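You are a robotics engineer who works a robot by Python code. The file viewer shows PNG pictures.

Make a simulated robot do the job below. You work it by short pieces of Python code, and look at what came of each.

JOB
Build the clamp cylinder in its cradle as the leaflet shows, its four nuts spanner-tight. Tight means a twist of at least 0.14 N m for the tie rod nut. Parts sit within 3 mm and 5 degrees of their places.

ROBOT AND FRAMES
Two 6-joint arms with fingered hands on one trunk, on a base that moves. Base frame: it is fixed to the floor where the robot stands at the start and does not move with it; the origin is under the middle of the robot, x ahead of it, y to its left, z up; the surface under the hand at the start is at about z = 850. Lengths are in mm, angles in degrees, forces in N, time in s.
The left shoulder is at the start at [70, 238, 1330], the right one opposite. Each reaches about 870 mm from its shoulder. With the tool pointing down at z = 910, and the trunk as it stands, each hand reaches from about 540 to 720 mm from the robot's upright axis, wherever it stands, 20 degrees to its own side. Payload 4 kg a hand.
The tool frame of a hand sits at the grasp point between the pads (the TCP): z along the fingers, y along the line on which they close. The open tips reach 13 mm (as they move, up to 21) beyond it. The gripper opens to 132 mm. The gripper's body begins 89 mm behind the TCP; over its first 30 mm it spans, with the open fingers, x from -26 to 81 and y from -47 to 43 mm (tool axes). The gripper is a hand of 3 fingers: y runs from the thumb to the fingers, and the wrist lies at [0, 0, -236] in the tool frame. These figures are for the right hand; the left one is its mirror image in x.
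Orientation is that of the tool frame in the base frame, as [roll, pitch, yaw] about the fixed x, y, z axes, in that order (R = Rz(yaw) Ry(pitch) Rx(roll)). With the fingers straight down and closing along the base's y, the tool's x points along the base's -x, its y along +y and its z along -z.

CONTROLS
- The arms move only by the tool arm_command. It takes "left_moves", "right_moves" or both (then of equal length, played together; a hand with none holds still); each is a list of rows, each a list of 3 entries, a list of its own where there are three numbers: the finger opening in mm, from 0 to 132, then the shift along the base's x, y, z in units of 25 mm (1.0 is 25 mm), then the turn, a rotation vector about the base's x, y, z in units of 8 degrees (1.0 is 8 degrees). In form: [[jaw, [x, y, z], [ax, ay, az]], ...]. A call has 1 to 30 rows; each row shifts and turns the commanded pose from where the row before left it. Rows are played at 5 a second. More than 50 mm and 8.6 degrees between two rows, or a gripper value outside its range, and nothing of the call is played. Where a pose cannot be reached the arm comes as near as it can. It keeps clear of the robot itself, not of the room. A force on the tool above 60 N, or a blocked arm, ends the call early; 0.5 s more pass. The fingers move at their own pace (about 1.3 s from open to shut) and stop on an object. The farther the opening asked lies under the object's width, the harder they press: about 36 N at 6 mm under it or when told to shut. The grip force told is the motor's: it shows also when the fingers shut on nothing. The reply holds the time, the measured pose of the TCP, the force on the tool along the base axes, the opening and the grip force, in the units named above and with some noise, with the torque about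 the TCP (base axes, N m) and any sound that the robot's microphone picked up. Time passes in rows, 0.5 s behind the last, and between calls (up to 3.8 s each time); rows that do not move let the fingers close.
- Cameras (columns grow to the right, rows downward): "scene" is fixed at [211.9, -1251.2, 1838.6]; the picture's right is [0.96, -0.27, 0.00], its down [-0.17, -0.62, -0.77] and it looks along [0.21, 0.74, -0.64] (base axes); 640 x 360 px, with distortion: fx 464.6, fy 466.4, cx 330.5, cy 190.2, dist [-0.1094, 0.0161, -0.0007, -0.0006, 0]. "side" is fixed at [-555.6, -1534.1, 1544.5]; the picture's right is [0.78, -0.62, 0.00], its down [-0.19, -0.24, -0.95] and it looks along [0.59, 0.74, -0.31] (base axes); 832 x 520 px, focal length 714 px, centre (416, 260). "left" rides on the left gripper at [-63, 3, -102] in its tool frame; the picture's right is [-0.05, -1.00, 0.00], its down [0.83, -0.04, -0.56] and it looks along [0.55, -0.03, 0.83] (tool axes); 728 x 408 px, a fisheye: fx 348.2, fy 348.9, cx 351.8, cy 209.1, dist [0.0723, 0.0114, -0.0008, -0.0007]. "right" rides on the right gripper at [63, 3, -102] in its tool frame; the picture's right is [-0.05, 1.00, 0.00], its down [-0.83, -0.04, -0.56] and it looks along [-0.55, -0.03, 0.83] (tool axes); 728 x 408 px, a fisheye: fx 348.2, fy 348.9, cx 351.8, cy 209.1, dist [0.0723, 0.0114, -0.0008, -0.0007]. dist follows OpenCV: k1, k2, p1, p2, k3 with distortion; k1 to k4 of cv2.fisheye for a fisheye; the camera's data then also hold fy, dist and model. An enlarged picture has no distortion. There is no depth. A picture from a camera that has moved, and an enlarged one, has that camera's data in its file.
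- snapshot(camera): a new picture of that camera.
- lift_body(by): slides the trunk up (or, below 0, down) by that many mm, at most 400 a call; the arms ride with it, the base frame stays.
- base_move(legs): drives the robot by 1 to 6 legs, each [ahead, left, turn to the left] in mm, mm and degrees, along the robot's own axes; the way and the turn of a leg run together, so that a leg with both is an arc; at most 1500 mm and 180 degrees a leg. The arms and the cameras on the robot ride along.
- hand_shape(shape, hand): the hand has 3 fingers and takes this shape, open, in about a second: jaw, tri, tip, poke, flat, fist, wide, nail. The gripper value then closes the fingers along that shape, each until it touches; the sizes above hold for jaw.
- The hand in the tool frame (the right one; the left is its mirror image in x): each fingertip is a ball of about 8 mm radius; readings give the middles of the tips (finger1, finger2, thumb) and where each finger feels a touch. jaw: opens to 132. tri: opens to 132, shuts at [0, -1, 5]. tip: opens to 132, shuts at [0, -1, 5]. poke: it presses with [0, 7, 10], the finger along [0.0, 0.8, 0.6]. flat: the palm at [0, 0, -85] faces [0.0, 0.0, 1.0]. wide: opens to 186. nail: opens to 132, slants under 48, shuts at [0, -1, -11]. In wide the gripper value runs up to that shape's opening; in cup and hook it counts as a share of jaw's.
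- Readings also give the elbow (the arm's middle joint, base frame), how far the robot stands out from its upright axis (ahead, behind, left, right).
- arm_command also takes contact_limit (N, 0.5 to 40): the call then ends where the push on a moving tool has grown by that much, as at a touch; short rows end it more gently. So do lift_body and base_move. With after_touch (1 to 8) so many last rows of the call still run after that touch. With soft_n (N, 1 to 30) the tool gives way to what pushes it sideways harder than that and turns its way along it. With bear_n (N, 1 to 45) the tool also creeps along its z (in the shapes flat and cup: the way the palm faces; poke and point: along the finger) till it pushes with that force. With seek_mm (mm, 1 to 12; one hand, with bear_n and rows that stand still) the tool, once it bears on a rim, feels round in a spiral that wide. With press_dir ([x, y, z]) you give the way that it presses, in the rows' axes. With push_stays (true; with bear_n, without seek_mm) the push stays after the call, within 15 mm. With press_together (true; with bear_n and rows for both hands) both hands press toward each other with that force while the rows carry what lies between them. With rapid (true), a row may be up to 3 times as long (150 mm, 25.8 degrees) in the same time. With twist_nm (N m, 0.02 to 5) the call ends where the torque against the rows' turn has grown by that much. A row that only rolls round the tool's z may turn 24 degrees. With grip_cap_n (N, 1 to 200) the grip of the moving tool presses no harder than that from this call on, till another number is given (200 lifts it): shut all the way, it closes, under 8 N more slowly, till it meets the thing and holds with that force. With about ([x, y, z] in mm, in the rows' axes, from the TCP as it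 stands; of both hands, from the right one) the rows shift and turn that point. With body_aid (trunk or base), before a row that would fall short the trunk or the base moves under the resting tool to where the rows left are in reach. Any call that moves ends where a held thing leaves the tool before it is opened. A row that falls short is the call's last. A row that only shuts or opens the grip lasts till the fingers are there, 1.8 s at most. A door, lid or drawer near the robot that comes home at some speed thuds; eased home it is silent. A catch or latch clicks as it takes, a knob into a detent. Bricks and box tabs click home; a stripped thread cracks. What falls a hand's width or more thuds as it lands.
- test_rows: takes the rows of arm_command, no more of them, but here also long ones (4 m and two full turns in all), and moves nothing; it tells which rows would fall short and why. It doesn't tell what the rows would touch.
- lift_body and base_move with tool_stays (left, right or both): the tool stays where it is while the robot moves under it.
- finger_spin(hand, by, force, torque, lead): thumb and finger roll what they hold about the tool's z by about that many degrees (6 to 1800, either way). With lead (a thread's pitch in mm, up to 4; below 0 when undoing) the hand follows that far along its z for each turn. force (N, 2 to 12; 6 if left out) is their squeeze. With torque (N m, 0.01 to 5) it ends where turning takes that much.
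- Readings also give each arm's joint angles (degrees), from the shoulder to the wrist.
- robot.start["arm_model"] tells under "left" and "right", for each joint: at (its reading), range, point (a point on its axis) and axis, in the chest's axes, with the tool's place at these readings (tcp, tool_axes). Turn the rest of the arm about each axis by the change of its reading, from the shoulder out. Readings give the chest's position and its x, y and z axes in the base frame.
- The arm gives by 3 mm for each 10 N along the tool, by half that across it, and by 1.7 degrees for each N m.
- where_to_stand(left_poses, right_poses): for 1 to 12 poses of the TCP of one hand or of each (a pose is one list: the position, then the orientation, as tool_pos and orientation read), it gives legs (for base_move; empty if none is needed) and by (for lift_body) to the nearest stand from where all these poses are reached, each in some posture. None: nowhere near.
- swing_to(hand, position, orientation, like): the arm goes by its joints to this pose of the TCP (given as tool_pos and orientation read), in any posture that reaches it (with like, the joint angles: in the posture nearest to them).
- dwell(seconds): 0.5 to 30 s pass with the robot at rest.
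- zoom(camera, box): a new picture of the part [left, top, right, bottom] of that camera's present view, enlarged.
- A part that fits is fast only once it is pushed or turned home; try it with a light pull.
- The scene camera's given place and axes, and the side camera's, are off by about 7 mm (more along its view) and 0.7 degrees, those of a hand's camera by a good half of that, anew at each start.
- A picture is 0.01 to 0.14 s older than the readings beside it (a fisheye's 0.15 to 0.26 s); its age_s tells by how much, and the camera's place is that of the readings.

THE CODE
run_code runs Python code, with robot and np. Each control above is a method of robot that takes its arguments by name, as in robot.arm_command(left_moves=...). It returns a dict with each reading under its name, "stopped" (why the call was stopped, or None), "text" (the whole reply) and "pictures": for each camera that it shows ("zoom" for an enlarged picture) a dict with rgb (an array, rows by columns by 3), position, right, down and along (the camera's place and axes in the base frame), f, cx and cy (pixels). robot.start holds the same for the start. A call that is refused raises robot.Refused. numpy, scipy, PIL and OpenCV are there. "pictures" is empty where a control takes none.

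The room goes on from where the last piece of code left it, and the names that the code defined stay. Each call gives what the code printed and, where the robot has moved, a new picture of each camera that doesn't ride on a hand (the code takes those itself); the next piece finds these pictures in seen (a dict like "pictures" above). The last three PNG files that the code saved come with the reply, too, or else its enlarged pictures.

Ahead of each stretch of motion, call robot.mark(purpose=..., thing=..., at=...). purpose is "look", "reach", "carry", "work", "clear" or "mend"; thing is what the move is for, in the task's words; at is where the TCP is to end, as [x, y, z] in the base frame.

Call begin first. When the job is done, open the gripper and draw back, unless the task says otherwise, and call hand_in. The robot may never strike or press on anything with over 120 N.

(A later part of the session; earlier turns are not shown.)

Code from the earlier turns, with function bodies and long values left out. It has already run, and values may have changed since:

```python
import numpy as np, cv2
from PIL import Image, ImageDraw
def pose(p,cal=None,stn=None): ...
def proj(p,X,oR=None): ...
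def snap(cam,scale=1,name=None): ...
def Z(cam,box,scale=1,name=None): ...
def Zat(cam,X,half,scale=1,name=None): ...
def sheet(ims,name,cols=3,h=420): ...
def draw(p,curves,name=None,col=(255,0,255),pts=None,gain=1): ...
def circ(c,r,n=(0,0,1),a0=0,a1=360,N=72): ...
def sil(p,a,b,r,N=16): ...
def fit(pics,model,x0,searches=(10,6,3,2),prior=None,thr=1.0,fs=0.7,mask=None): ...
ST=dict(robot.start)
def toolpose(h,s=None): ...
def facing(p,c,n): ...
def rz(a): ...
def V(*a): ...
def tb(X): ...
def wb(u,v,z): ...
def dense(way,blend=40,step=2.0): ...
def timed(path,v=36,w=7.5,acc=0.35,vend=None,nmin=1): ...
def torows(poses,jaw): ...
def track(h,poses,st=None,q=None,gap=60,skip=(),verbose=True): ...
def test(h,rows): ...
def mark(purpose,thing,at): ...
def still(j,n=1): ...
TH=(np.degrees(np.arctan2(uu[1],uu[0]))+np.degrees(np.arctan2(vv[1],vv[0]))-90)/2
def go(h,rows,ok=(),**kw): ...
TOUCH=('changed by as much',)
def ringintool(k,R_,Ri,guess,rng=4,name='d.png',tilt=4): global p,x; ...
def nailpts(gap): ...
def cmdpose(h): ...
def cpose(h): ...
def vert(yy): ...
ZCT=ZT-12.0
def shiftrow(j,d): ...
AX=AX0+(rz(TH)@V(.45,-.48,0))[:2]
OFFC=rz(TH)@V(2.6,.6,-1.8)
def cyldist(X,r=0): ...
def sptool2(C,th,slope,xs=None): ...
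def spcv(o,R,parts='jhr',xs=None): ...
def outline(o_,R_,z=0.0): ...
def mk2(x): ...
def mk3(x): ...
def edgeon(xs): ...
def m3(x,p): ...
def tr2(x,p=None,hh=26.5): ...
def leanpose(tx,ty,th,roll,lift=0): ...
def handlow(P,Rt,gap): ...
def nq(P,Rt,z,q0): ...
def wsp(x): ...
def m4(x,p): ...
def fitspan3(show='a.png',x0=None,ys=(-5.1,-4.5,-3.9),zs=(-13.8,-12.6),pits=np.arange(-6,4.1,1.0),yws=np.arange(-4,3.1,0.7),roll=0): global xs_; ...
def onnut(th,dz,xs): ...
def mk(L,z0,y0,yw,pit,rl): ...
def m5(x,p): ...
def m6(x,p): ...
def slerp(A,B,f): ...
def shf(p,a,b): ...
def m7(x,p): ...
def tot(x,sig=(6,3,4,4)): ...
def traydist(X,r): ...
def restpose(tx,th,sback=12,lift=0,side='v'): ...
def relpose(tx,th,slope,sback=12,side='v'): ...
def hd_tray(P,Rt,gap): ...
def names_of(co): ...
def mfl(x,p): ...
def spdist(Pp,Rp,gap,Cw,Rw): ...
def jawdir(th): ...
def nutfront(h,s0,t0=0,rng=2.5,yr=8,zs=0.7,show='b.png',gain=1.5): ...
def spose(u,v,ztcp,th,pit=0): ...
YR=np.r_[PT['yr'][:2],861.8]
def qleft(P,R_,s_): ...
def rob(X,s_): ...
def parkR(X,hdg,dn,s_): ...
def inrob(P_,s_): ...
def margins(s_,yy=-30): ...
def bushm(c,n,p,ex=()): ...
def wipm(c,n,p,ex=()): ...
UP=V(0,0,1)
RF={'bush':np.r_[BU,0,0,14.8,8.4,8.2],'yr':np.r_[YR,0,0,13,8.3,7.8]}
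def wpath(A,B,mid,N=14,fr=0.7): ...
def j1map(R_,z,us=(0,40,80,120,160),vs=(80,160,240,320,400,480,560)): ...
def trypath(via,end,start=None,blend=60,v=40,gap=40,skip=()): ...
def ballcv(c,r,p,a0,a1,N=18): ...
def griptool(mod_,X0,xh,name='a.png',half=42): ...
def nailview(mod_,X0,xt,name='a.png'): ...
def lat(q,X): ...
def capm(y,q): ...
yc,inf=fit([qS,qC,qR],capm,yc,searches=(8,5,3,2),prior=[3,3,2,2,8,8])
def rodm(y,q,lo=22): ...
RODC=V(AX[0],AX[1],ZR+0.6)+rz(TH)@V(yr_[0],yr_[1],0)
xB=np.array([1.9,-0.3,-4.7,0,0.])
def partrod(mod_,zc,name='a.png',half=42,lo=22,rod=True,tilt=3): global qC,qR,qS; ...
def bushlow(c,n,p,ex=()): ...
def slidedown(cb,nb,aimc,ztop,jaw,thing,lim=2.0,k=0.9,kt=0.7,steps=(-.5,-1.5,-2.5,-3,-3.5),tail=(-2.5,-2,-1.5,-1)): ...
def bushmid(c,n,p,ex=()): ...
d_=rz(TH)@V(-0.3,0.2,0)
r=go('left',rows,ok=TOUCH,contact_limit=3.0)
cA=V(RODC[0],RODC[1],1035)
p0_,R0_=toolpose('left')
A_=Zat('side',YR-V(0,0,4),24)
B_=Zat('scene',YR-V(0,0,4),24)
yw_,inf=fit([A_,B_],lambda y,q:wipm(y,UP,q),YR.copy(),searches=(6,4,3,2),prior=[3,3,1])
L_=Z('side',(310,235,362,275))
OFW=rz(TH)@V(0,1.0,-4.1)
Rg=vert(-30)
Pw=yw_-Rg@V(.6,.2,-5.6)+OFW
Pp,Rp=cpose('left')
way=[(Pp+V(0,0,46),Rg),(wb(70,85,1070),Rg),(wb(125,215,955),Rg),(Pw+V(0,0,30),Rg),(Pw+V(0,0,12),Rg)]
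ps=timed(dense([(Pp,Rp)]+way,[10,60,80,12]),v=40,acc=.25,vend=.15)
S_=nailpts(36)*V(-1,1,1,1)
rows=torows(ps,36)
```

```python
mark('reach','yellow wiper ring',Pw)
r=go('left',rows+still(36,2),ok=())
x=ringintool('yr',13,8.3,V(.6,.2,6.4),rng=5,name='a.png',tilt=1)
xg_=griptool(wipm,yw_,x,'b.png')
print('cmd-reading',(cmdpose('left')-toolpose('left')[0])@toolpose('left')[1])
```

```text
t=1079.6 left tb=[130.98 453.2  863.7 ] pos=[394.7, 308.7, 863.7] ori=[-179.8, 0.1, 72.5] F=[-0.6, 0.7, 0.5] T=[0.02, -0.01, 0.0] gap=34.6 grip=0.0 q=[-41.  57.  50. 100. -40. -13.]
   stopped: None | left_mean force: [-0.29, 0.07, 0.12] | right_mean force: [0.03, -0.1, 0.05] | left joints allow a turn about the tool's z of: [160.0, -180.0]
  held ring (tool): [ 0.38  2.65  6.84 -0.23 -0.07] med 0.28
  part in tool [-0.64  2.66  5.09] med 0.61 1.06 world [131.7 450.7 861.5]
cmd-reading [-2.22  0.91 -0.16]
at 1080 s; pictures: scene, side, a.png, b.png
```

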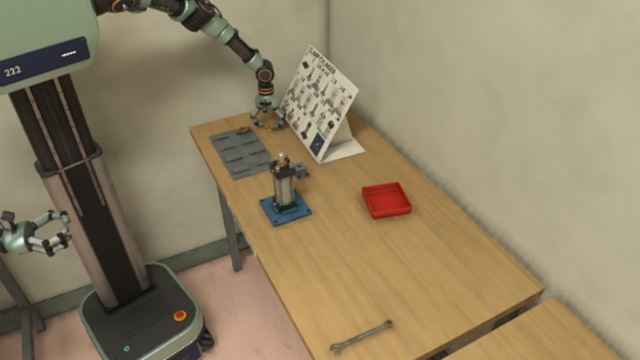

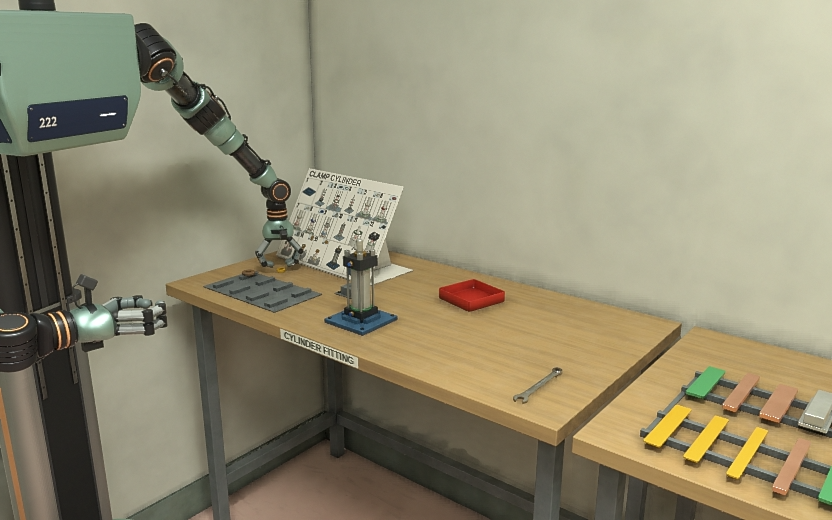

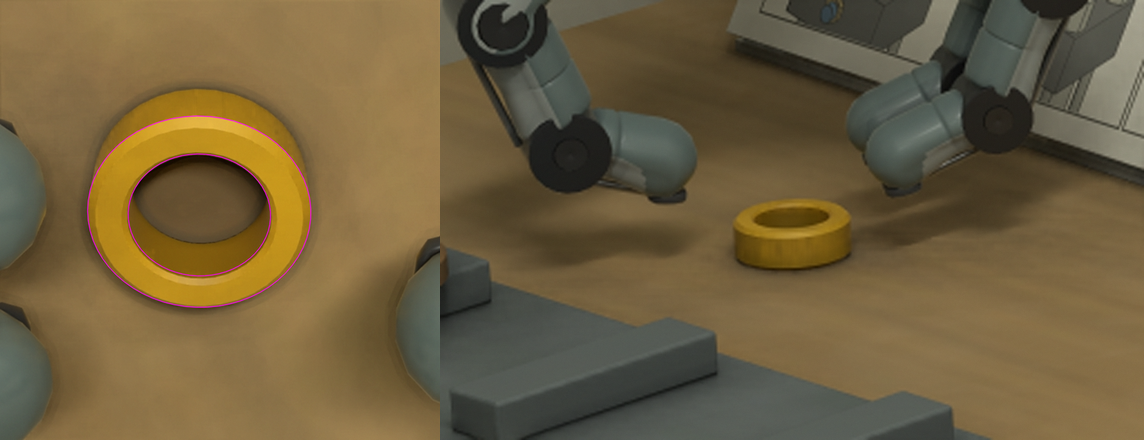

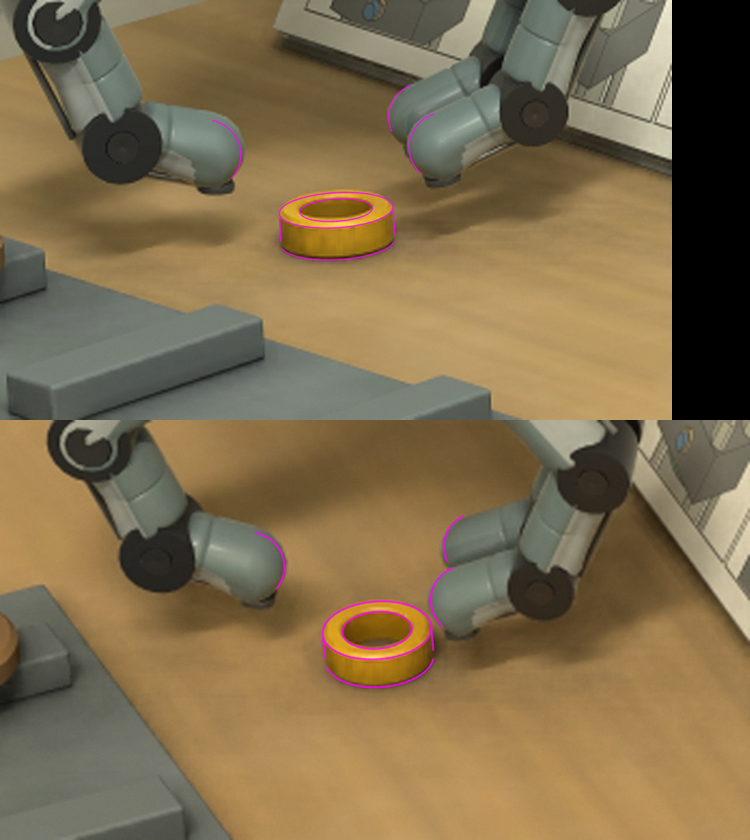

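```python
p0_,R0_=toolpose('left'); res_=(cmdpose('left')-p0_)@R0_
D_=V(0-.6,2.65-.1,6.0+5.0)-0.5*res_; D_[1]-=0.5; d_=R0_@D_; print(D_)
rows=[shiftrow(36,V(d_[0]*a_,d_[1]*a_,d_[2]*b_)) for a_,b_ in((.5,.2),(.5,.35),(0,.3),(0,.15))]+still(36,2)
r=go('left',rows,ok=())
x=ringintool('yr',13,8.3,V(.6,.2,-5),rng=3,name='a.png',tilt=1)
xg_=griptool(wipm,wb(131.7,450.7,861.5),x,'b.png')
nailview(wipm,wb(131.7,450.7,861.5),xg_,'c.png')
print('cmd-reading',(cmdpose('left')-toolpose('left')[0])@toolpose('left')[1])
```

```text
[ 0.51  1.6  11.08]
t=1080.9 left tb=[133.16 449.64 852.9 ] pos=[397.6, 305.7, 852.9] ori=[-179.8, 0.1, 72.4] F=[0.3, 0.2, -0.4] T=[0.01, -0.01, 0.01] gap=34.6 grip=0.1 q=[-36.  54.  44.  97. -42. -15.]
   stopped: None | left_mean force: [-0.2, 0.01, -0.14] | right_mean force: [-0.82, 0.36, 0.2] | left joints allow a turn about the tool's z of: [150.0, -180.0]
  held ring (tool): [ 1.81 -1.43 -5.37 -0.12 -0.24] med 0.38
  part in tool [ 2.32 -1.47 -4.62] med 0.64 1.11 world [131.7 450.7 861.4]
cmd-reading [ 0.18 -1.49  0.04]
at 1081 s; pictures: scene, side, a.png, b.png, c.png
```

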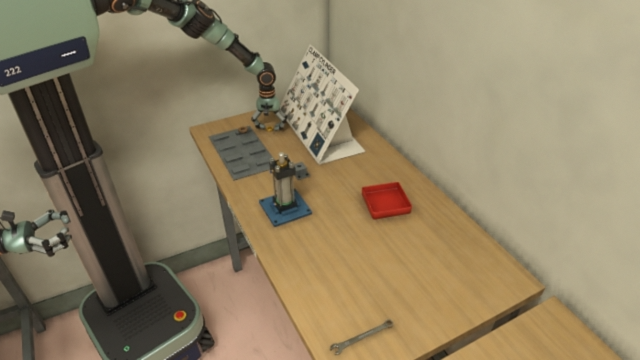

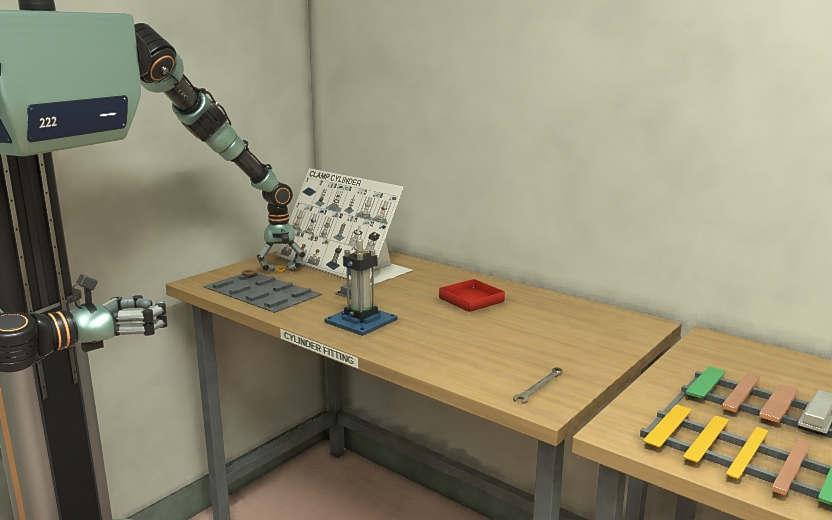

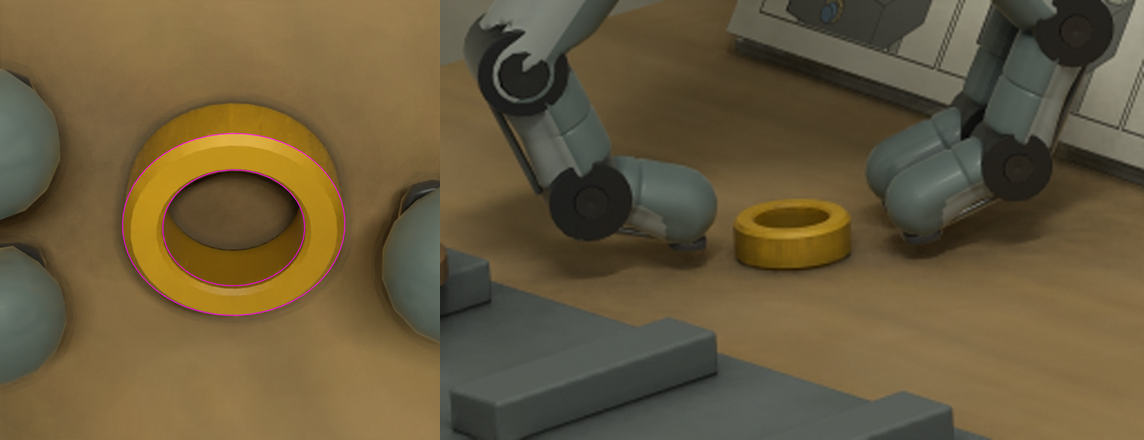

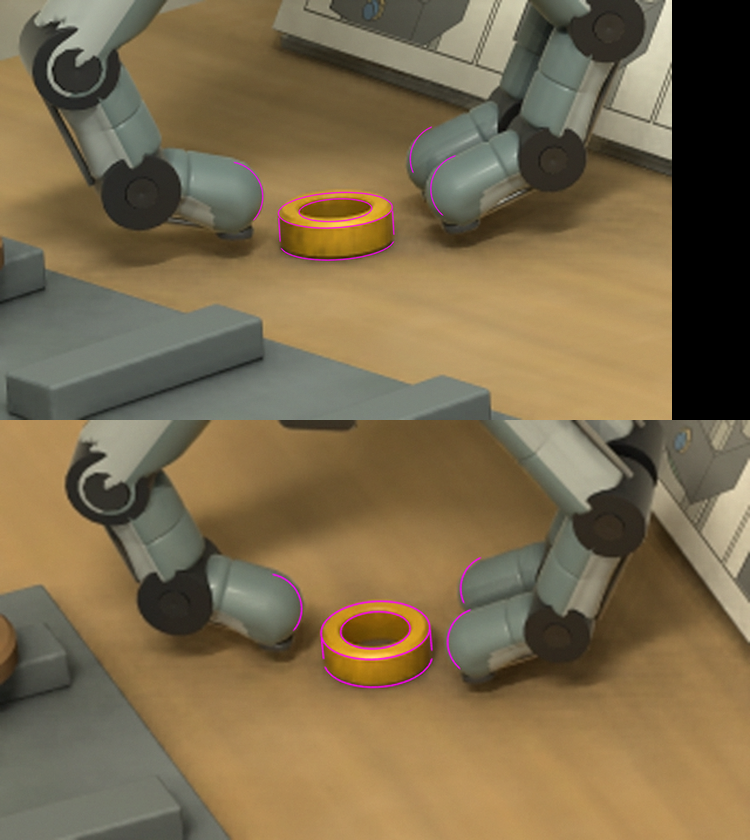

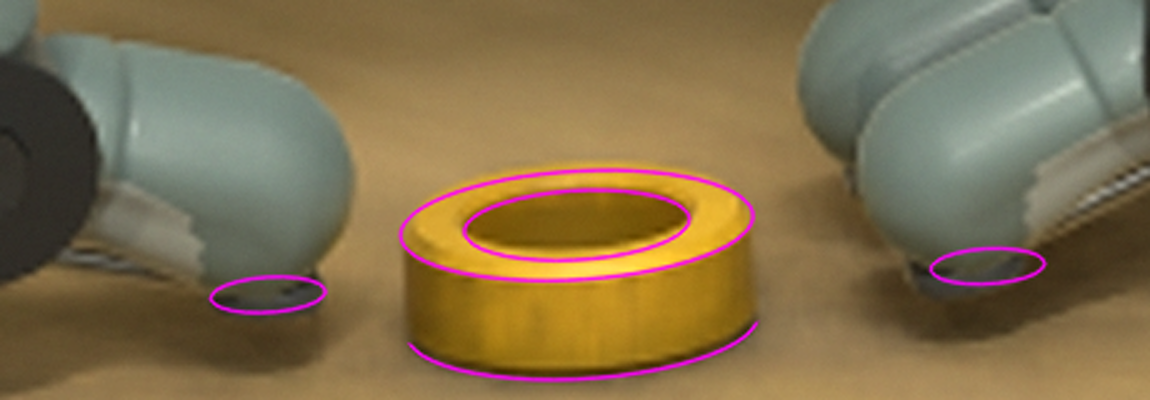

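```python
r=go('left',still(10,4),ok=(),grip_cap_n=5)
print(ST['left_touch'],ST['left_fingertips'])
x=ringintool('yr',13,8.3,V(1.5,0,-5.2),rng=2,name='b.png',tilt=4)
```

```text
t=1082.9 left tb=[132.59 449.36 853.1 ] pos=[397.1, 305.3, 853.1] ori=[-179.8, 0.1, 72.4] F=[-0.2, -0.1, 1.3] T=[0.0, 0.01, -0.01] gap=17.6 grip=4.0 q=[-36.  54.  45.  97. -42. -15.]
   stopped: None | left_mean force: [0.01, 0.08, 0.46] | left_touch: [[-7.3, 10.9, -3.5], [6.4, 11.9, -2.5], [-0.2, -11.3, -3.4]] | right_mean force: [0.14, 0.12, 0.11] | left joints allow a turn about the tool's z of: [150.0, -180.0]
[[-7.3, 10.9, -3.5], [6.4, 11.9, -2.5], [-0.2, -11.3, -3.4]] [[-11.7, 15.4, -11.4], [12.1, 17.1, -11.2], [-0.2, -18.2, -12.8]]
  held ring (tool): [ 0.56  1.01 -6.61  1.17 -0.5 ] med 0.29
at 1083 s; pictures: scene, side, b.png
```

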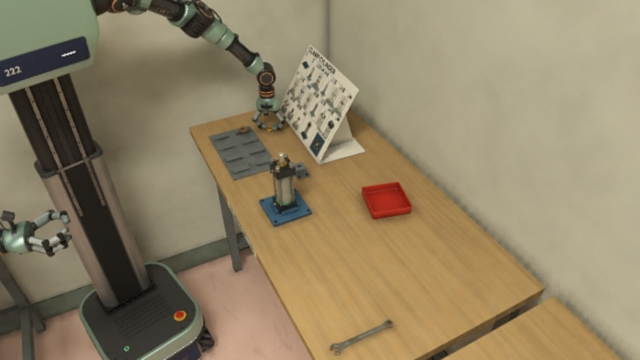

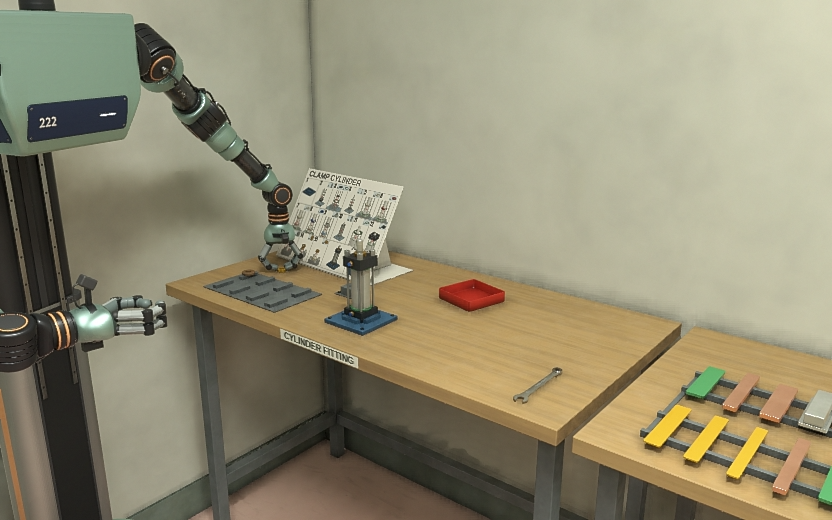

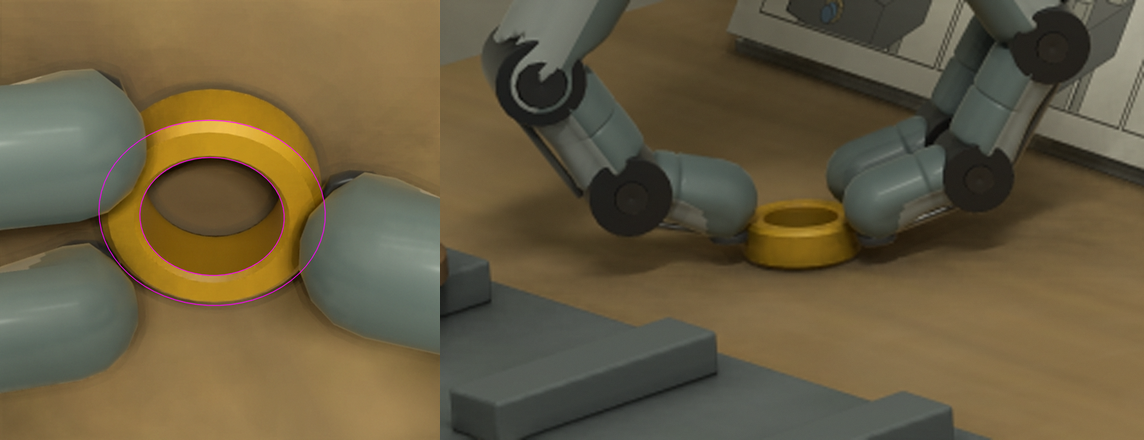

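```python
xB=np.array([1.3,1.0,-5.2,0,0.]); Rp=vert(-30)
OFL=rz(TH)@V(1.7,2.5,-3.5)
tgt=RODC+V(0,0,7.0+6)-Rp@xB[:3]+OFL
mark('carry','yellow wiper ring onto the piston rod',tgt)
r=go('left',[shiftrow(10,V(0,0,dz_)) for dz_ in (3,7,8,6)],ok=())
print(ST['left_touch'],ST['left_fingertips'])
x=ringintool('yr',13,8.3,xB[:3],rng=2,name='b.png',tilt=4)
via=[(140,330,912),(122,200,962),(55,62,1088)]
way=[(wb(*p_),Rp) for p_ in via]+[(tgt+V(0,0,12),Rp),(tgt,Rp)]
ps=timed(dense([cpose('left')]+way,[60,60,35,10]),v=35,acc=.22,vend=.15); Q=track('left',ps,gap=18,skip=('cage','prod','nuts'))
S_=nailpts(18)*V(-1,1,1,1); sh_=OFFC-OFL
bp=[p_+sh_+np.array([R_@(xB[:3]+V(13*np.cos(t_),13*np.sin(t_),7)) for t_ in np.arange(0,6.28,.5)]+[R_@(xB[:3]+V(0,0,7))]) for p_,R_ in ps]
print('  ring',np.round([cyldist(b_) for b_ in bp]).astype(int),'\n  fingers',np.round([cyldist(p_+sh_+S_[:,:3]@R_.T,S_[:,3]) for p_,R_ in ps]).astype(int))
```

```text
t=1084.1 left tb=[133.38 451.54 877.  ] pos=[397.4, 307.6, 877.0] ori=[-179.8, 0.0, 72.5] F=[0.2, 0.8, 0.5] T=[-0.02, 0.04, 0.02] gap=17.6 grip=3.9 q=[-45.  59.  53. 103. -39. -11.]
   stopped: None | left_touch: [[-6.4, 11.5, -4.0], [6.8, 11.3, -3.3], [-1.0, -10.7, -4.6]] | left joints allow a turn about the tool's z of: [160.0, -180.0]
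[[-6.4, 11.5, -4.0], [6.8, 11.3, -3.3], [-1.0, -10.7, -4.6]] [[-11.7, 15.4, -11.4], [12.4, 16.8, -9.5], [-0.2, -17.4, -12.3]]
  held ring (tool): [ 0.53  1.12 -6.49  1.8   0.07] med 0.26
  20 rows; q min [ -44.   39.   52.   39. -104.  -11.] max [ 14.  67.  92. 102. -40.  47.] end [  13.   39.   90.   39. -103.   45.] margin 11.0 max step 7.0 clear (44, 'leaflet/finger')
  ring [378 370 355 333 305 274 245 217 192 173 157 130 103  79  65  53  37  21  19  13   6] 
  fingers [357 349 335 314 288 260 233 208 187 169 149 122  96  76  64  57  40  27  23  18  11]
at 1084 s; pictures: scene, side, b.png
```

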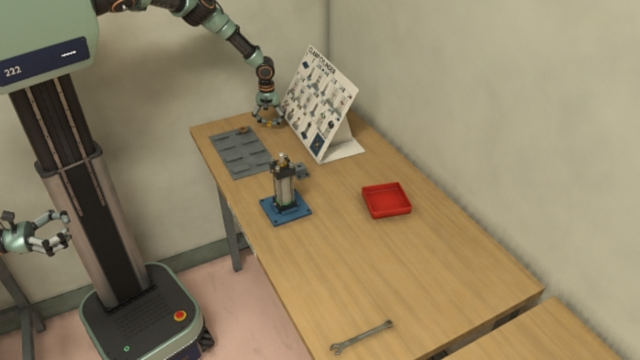

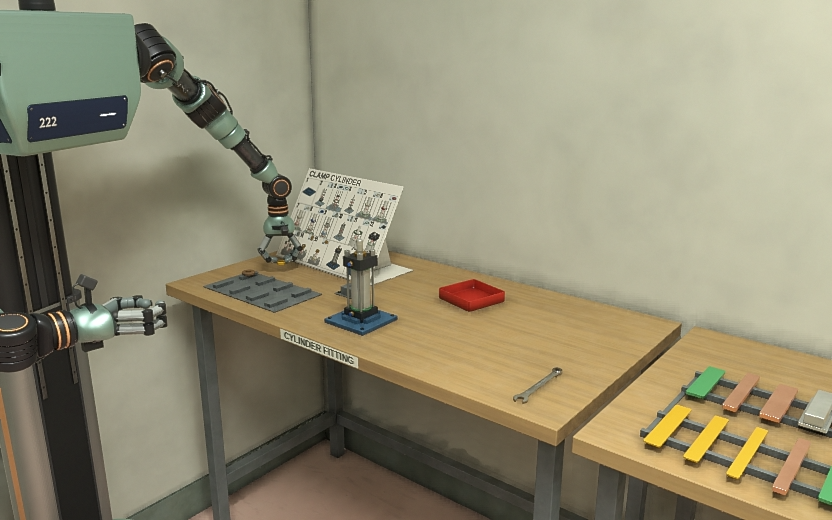

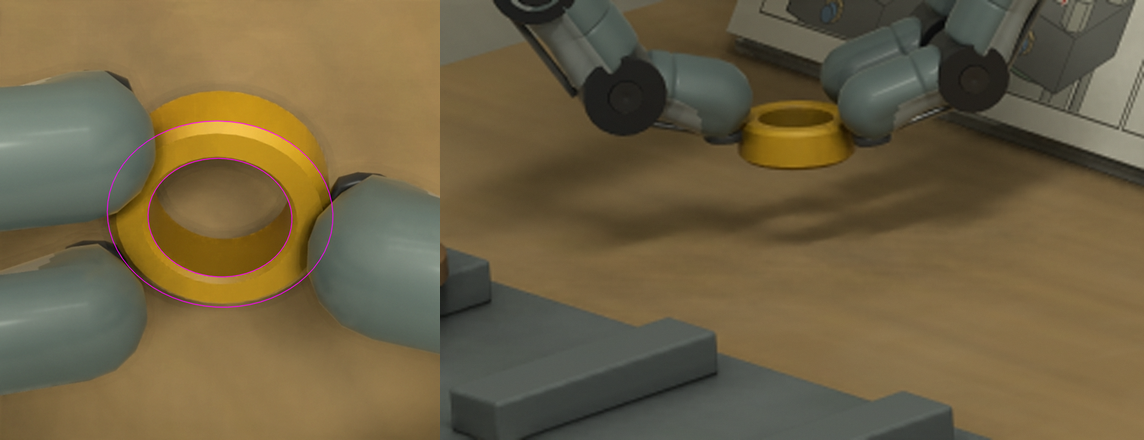

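```python
r=go('left',torows(ps,10)+still(10,3),ok=())
print(ST['left_touch'])
def wiplow(c,n,p,ex=()):
    c=np.asarray(c,float); a=facing(p,c,n); el=np.degrees(np.arcsin((pose(p)[0]-c)[2]/np.linalg.norm(pose(p)[0]-c)))
    cv=[circ(c-n*7.2,12.8,n,a0=a-75,a1=a+75,N=28)]+sil(p,c-n*3.6,c-n*6.2,13,5)
    if el>10: cv+=[circ(c,8.3,n,N=36)]
    return cv
cb,nb,rc,bc=partrod(wiplow,1064,half=34,tilt=2)
p0_,R0_=toolpose('left'); pl=Zat('left',p0_+R0_@xB[:3],34,1,'b.png')
```

```text
t=1089.5 left tb=[   1.57    1.3  1071.1 ] pos=[366.2, -160.5, 1071.1] ori=[179.8, -0.2, 72.4] F=[-0.4, 0.5, -0.1] T=[-0.02, 0.01, 0.0] gap=17.5 grip=2.9 q=[  12.   40.   92.   40. -103.   47.]
   stopped: None | left_mean force: [0.09, 0.1, -0.01] | left_touch: [[-6.8, 12.0, -3.0], [7.2, 11.9, -4.1], [-0.1, -11.1, -4.0]] | right_mean force: [-0.19, 0.18, -0.28] | left joints allow a turn about the tool's z of: [210.0, -120.0]
[[-6.8, 12.0, -3.0], [7.2, 11.9, -4.1], [-0.1, -11.1, -4.0]]
  top face - rod tip (bench) [-0.97  1.08 13.07] - bore [-0.99  1.07 54.4 ] lean of its axis [-0.3 -3.6] med 0.61 cmd-vision [ 2.1  1.8 -4.4]
at 1090 s; pictures: scene, side, a.png, b.png
```

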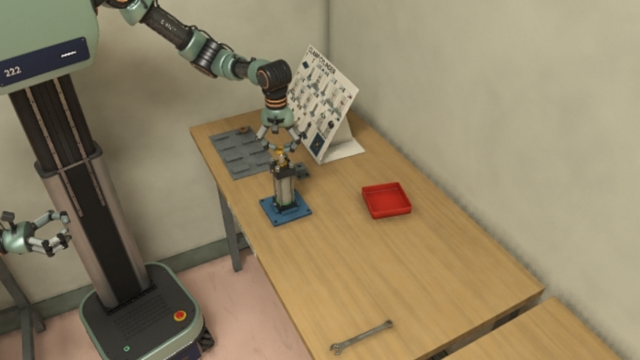

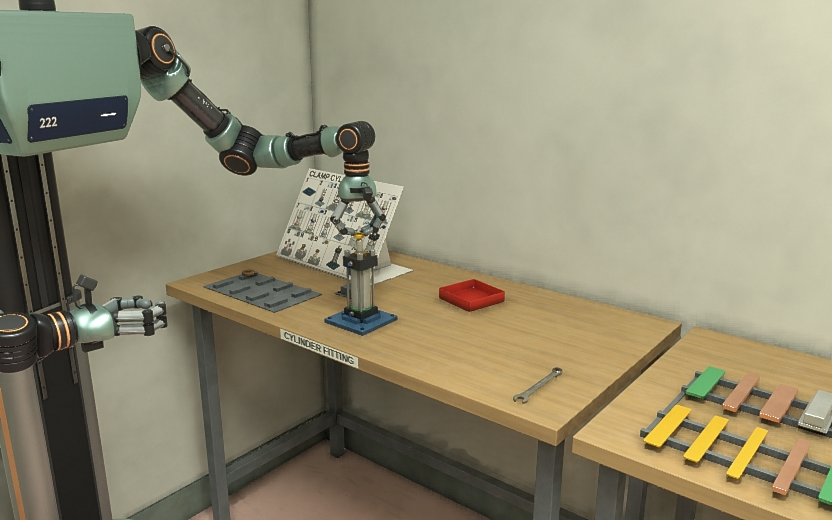

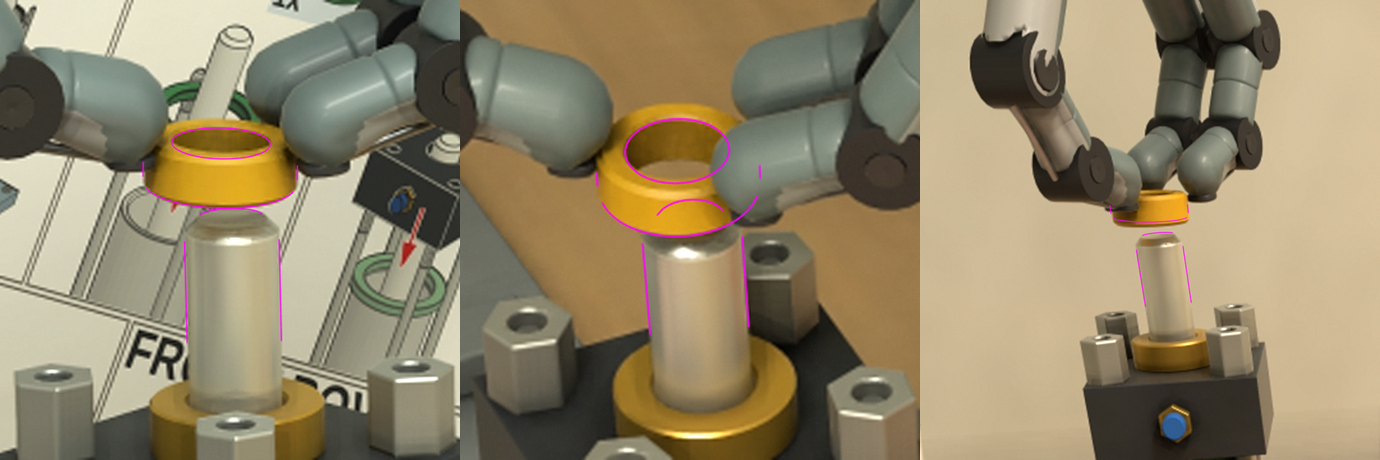

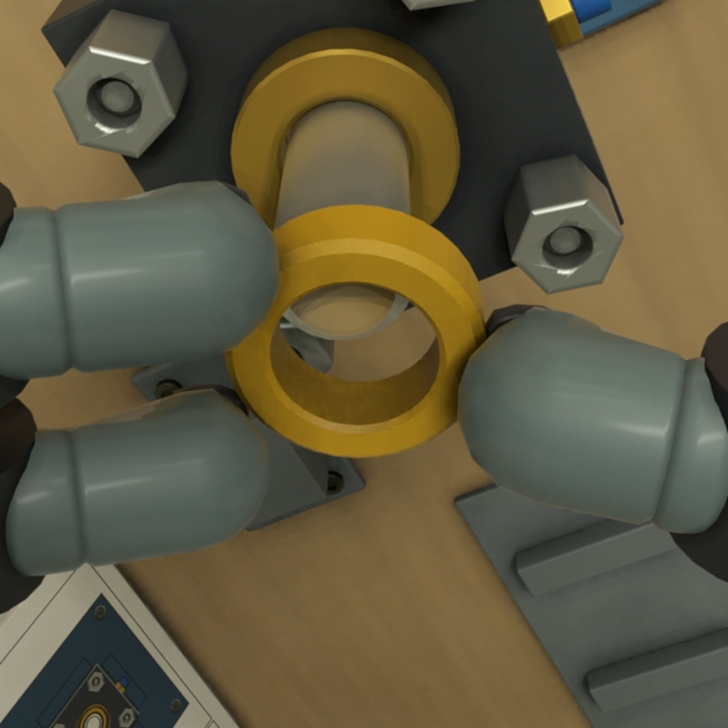

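```python
pl=snap('left',1,'b.png')
a=Z('side',(296,236,346,276),1); b=Z('scene',(285,112,315,140),1)
sheet([a['rgb'],b['rgb']],'a.png',2,520)
```

```text
at 1090 s; pictures: b.png, a.png
```

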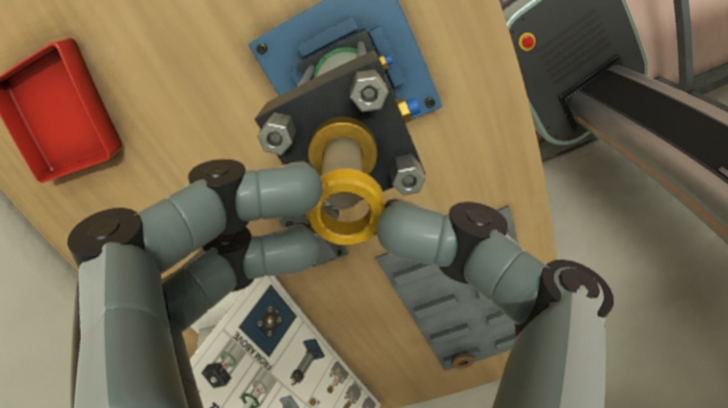

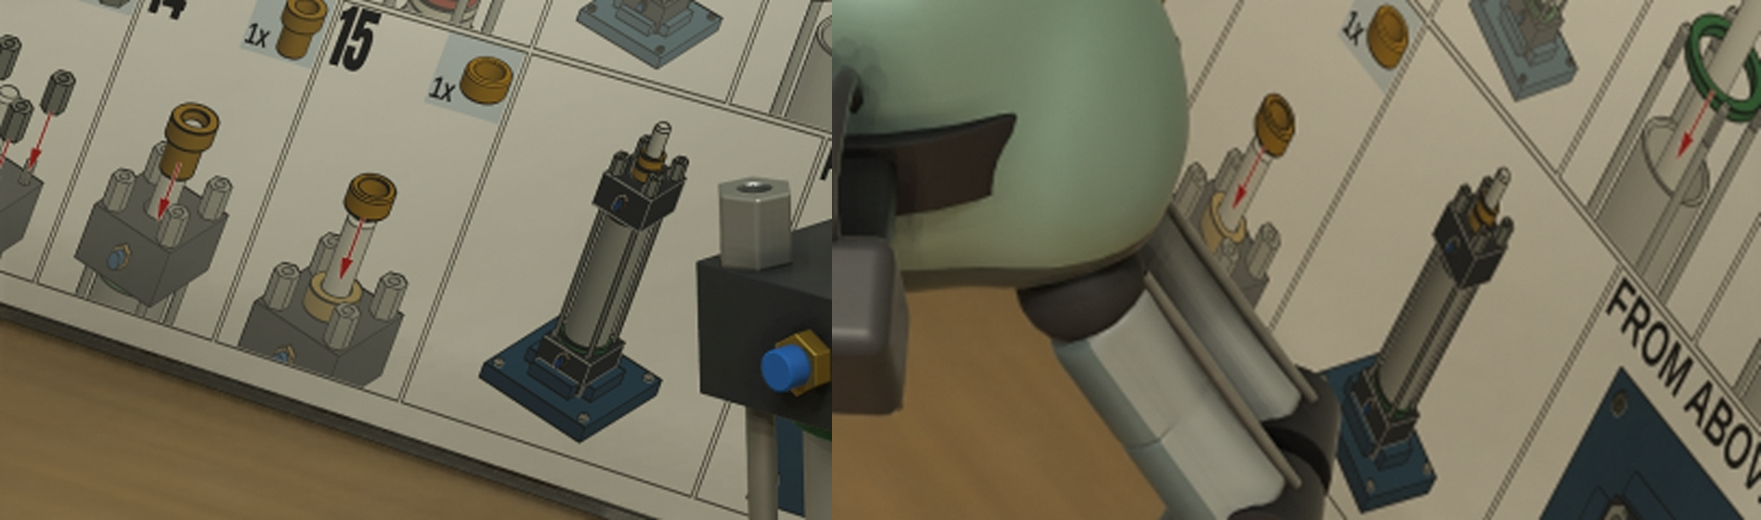

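```python
nb_=nb*0.3+UP*0.7; nb_/=np.linalg.norm(nb_)
slidedown(cb,nb_,rc,1044.6,10,'yellow wiper ring down the piston rod onto the bush',lim=2.0,k=0.75,kt=0.7,steps=(-.5,-1.5,-2.5,-2.5,-2.5,-3))
cA=V(RODC[0],RODC[1],1042); snap('right')
sheet([Zat(c_,cA,36)['rgb'] for c_ in('side','scene','right')],'a.png',3,400)
p0_,R0_=toolpose('left'); pl=Zat('left',p0_+R0_@xB[:3],34,1,'b.png')
```

```text
shift [ 0.72 -0.88  0.  ] tilt [-0.76 -0.11  0.  ] dz -34.8 14
t=1092.7 left tb=[   2.11    0.97 1035.3 ] pos=[366.8, -160.7, 1035.3] ori=[179.6, 0.3, 72.6] F=[0.9, 0.0, -0.5] T=[0.02, 0.05, -0.01] gap=17.6 grip=3.5 q=[ 11.  37.  88.  37. -98.  44.]
   stopped: None | left_touch: [[-6.2, 11.4, -2.0], [7.1, 11.8, -3.6], [0.7, -11.1, -3.4]] | left joints allow a turn about the tool's z of: [210.0, -120.0]
[[-6.2, 11.4, -2.0], [7.1, 11.8, -3.6], [0.7, -11.1, -3.4]]
at 1093 s; pictures: scene, side, a.png, b.png
```

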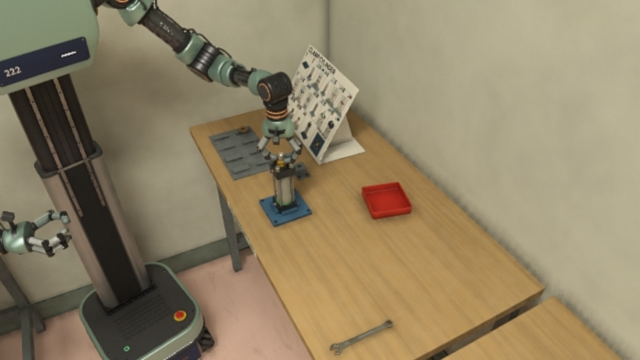

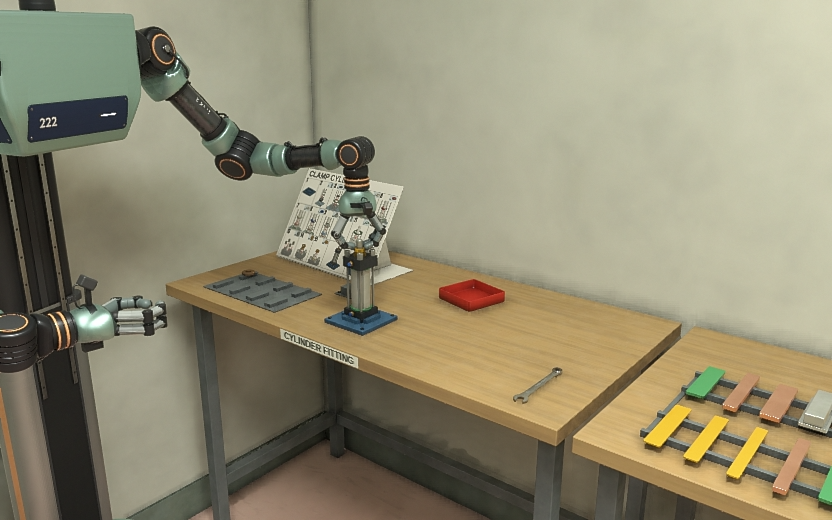

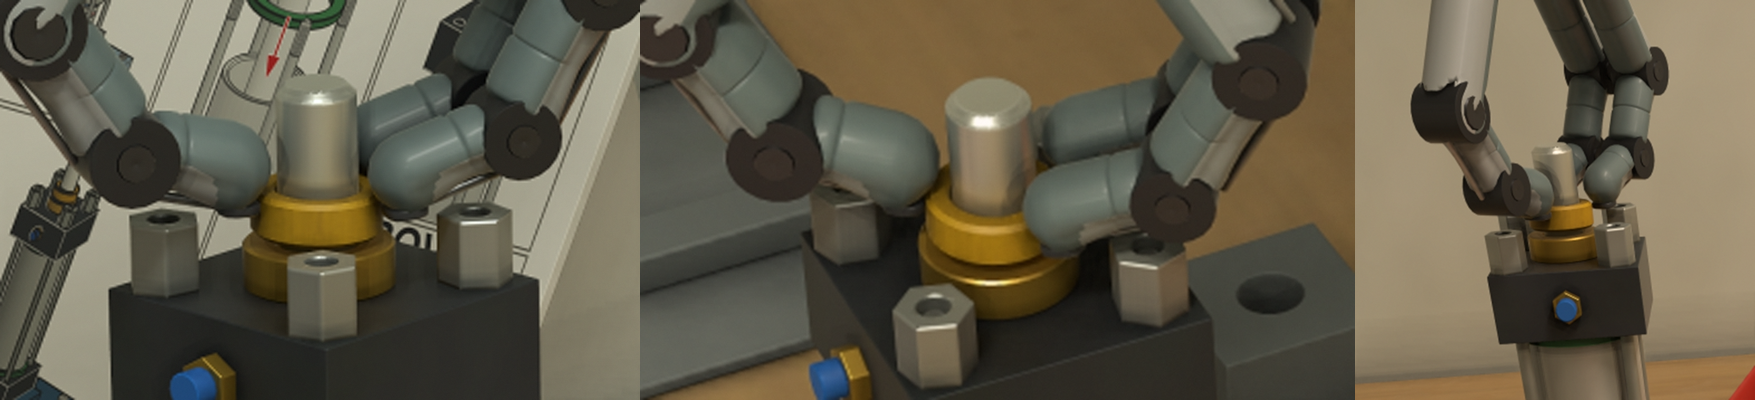

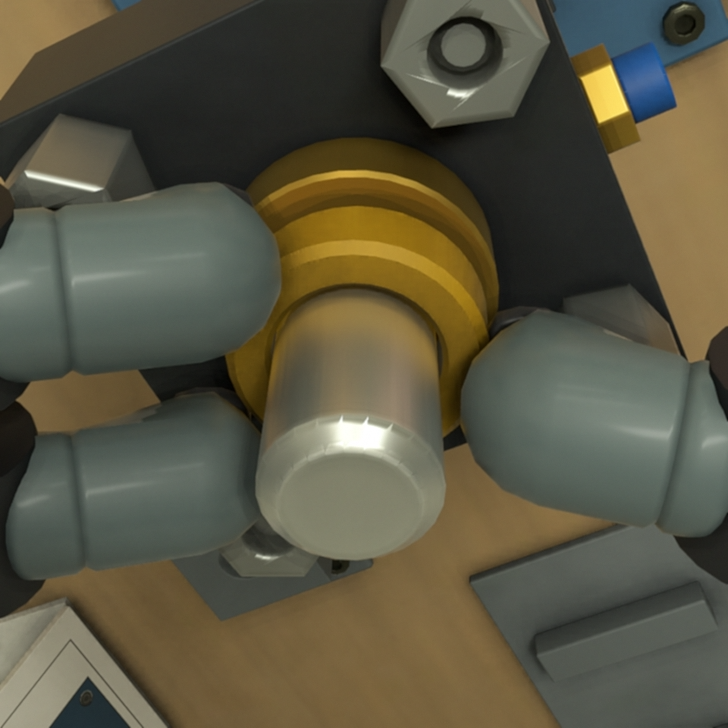

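```python
Pp,Rp=cpose('left')
Pe=wb(-130,150,1040); Re=Rp
mark('clear','let go of the wiper ring and draw back',Pp+V(0,0,55))
rows=[[j_,[0,0,0],[0,0,0]] for j_ in (19,24,30,30)]+[shiftrow(j_,V(0,0,z_)) for j_,z_ in((32,4),(36,9),(40,14),(40,15),(40,9),(40,4))]
r=go('left',rows,ok=()); print(r.get('heard'))
cA=V(RODC[0],RODC[1],1038); snap('right')
sheet([Zat(c_,cA,40)['rgb'] for c_ in('side','scene','right')],'a.png',3,400)
pl=Zat('left',cA,45,1,'b.png')
```

```text
t=1095.8 left tb=[   0.48    1.95 1092.6 ] pos=[365.0, -160.1, 1092.6] ori=[179.6, 0.3, 72.6] F=[0.2, 0.0, 0.6] T=[0.05, 0.01, 0.01] gap=37.2 grip=0.0 q=[  12.   42.   94.   43. -105.   48.]
   stopped: None | left joints allow a turn about the tool's z of: [220.0, -120.0]
None
at 1096 s; pictures: scene, side, a.png, b.png
```

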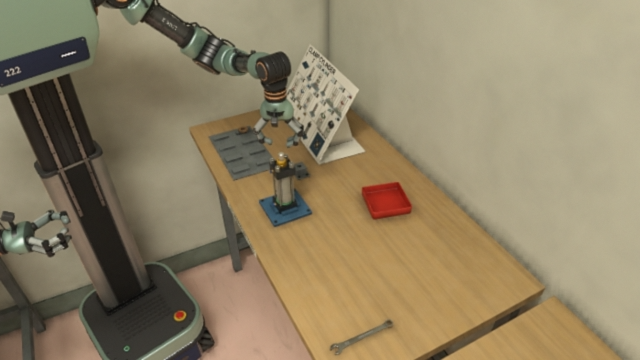

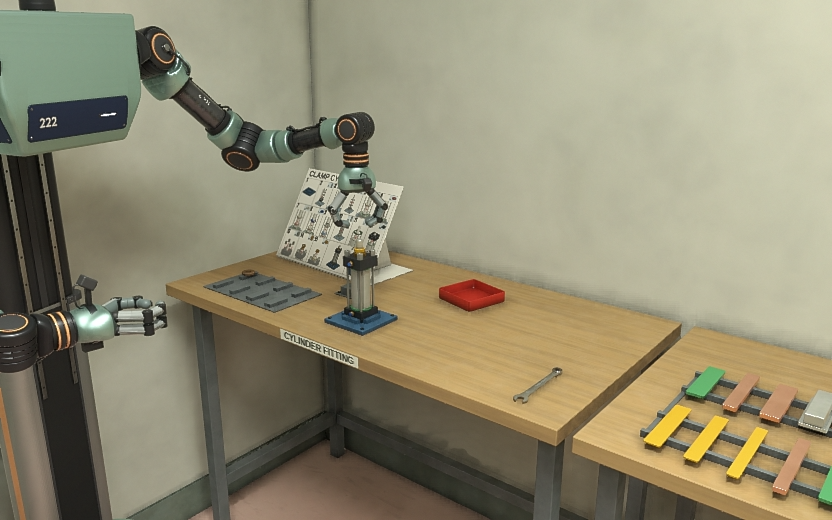

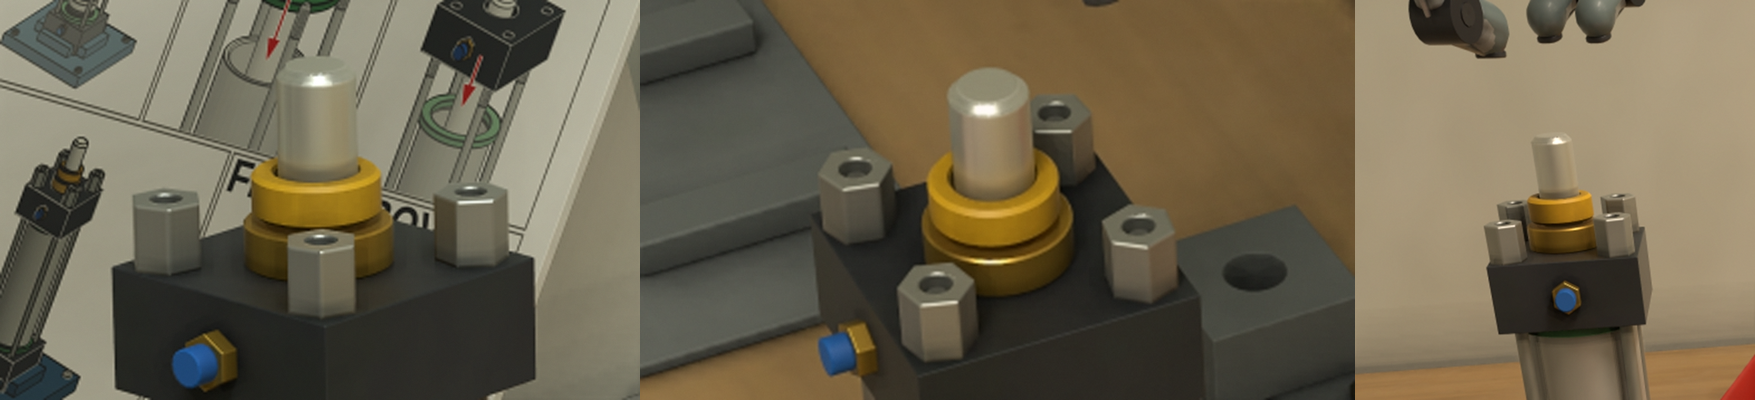

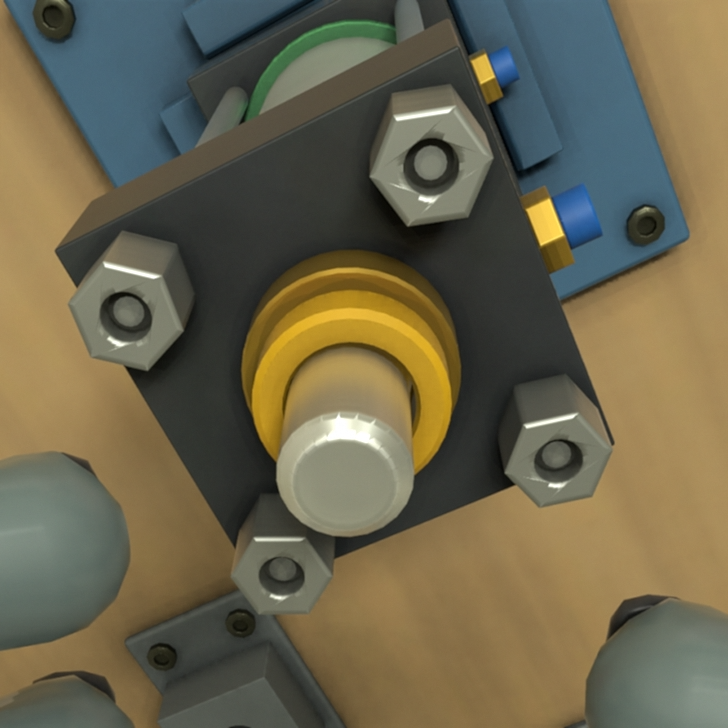

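```python
cA=V(RODC[0],RODC[1],1034); snap('right')
qS=Zat('side',cA,22); qC=Zat('scene',cA,22); qR=Zat('right',cA,26)
bc=V(AX[0],AX[1],ZCT)+rz(TH)@yc[:3]; print(bc)
def marks(q,zs):
    c=bc.copy()
    if q is qR: c=c+lat(q,c)*yc[4]+UP*yc[5]
    a=facing(q,c,UP)
    return [circ(c+UP*z_,r_,UP,a0=a-85,a1=a-50,N=8) for z_,r_ in zs]+[circ(c+UP*z_,r_,UP,a0=a+50,a1=a+85,N=8) for z_,r_ in zs]
ims_=[]
for q in(qS,qC,qR):
    im_=np.asarray(draw(q,marks(q,((0,14.8),(8.2,14.8),(11.2,13),(19,13))),gain=1.6)); h_,w_=im_.shape[:2]
    uv_=np.ravel(proj(q,cA)); s_=np.linalg.norm(np.ravel(proj(q,cA+UP))-uv_)/np.cos(np.arcsin((pose(q)[0]-cA)[2]/np.linalg.norm(pose(q)[0]-cA)))
    a_=int(20*s_); u_,v_=uv_.astype(int)
    ims_.append(cv2.resize(im_[max(v_-a_,0):v_+a_,max(u_-a_,0):u_+a_],(560,560),interpolation=cv2.INTER_CUBIC)); print(s_)
Image.fromarray(np.hstack(ims_)).save('a.png')
```

```text
[ 366.28 -162.64 1024.96]
6.636449143169648
4.773057667632988
4.976426308447305
at 1096 s; pictures: a.png
```

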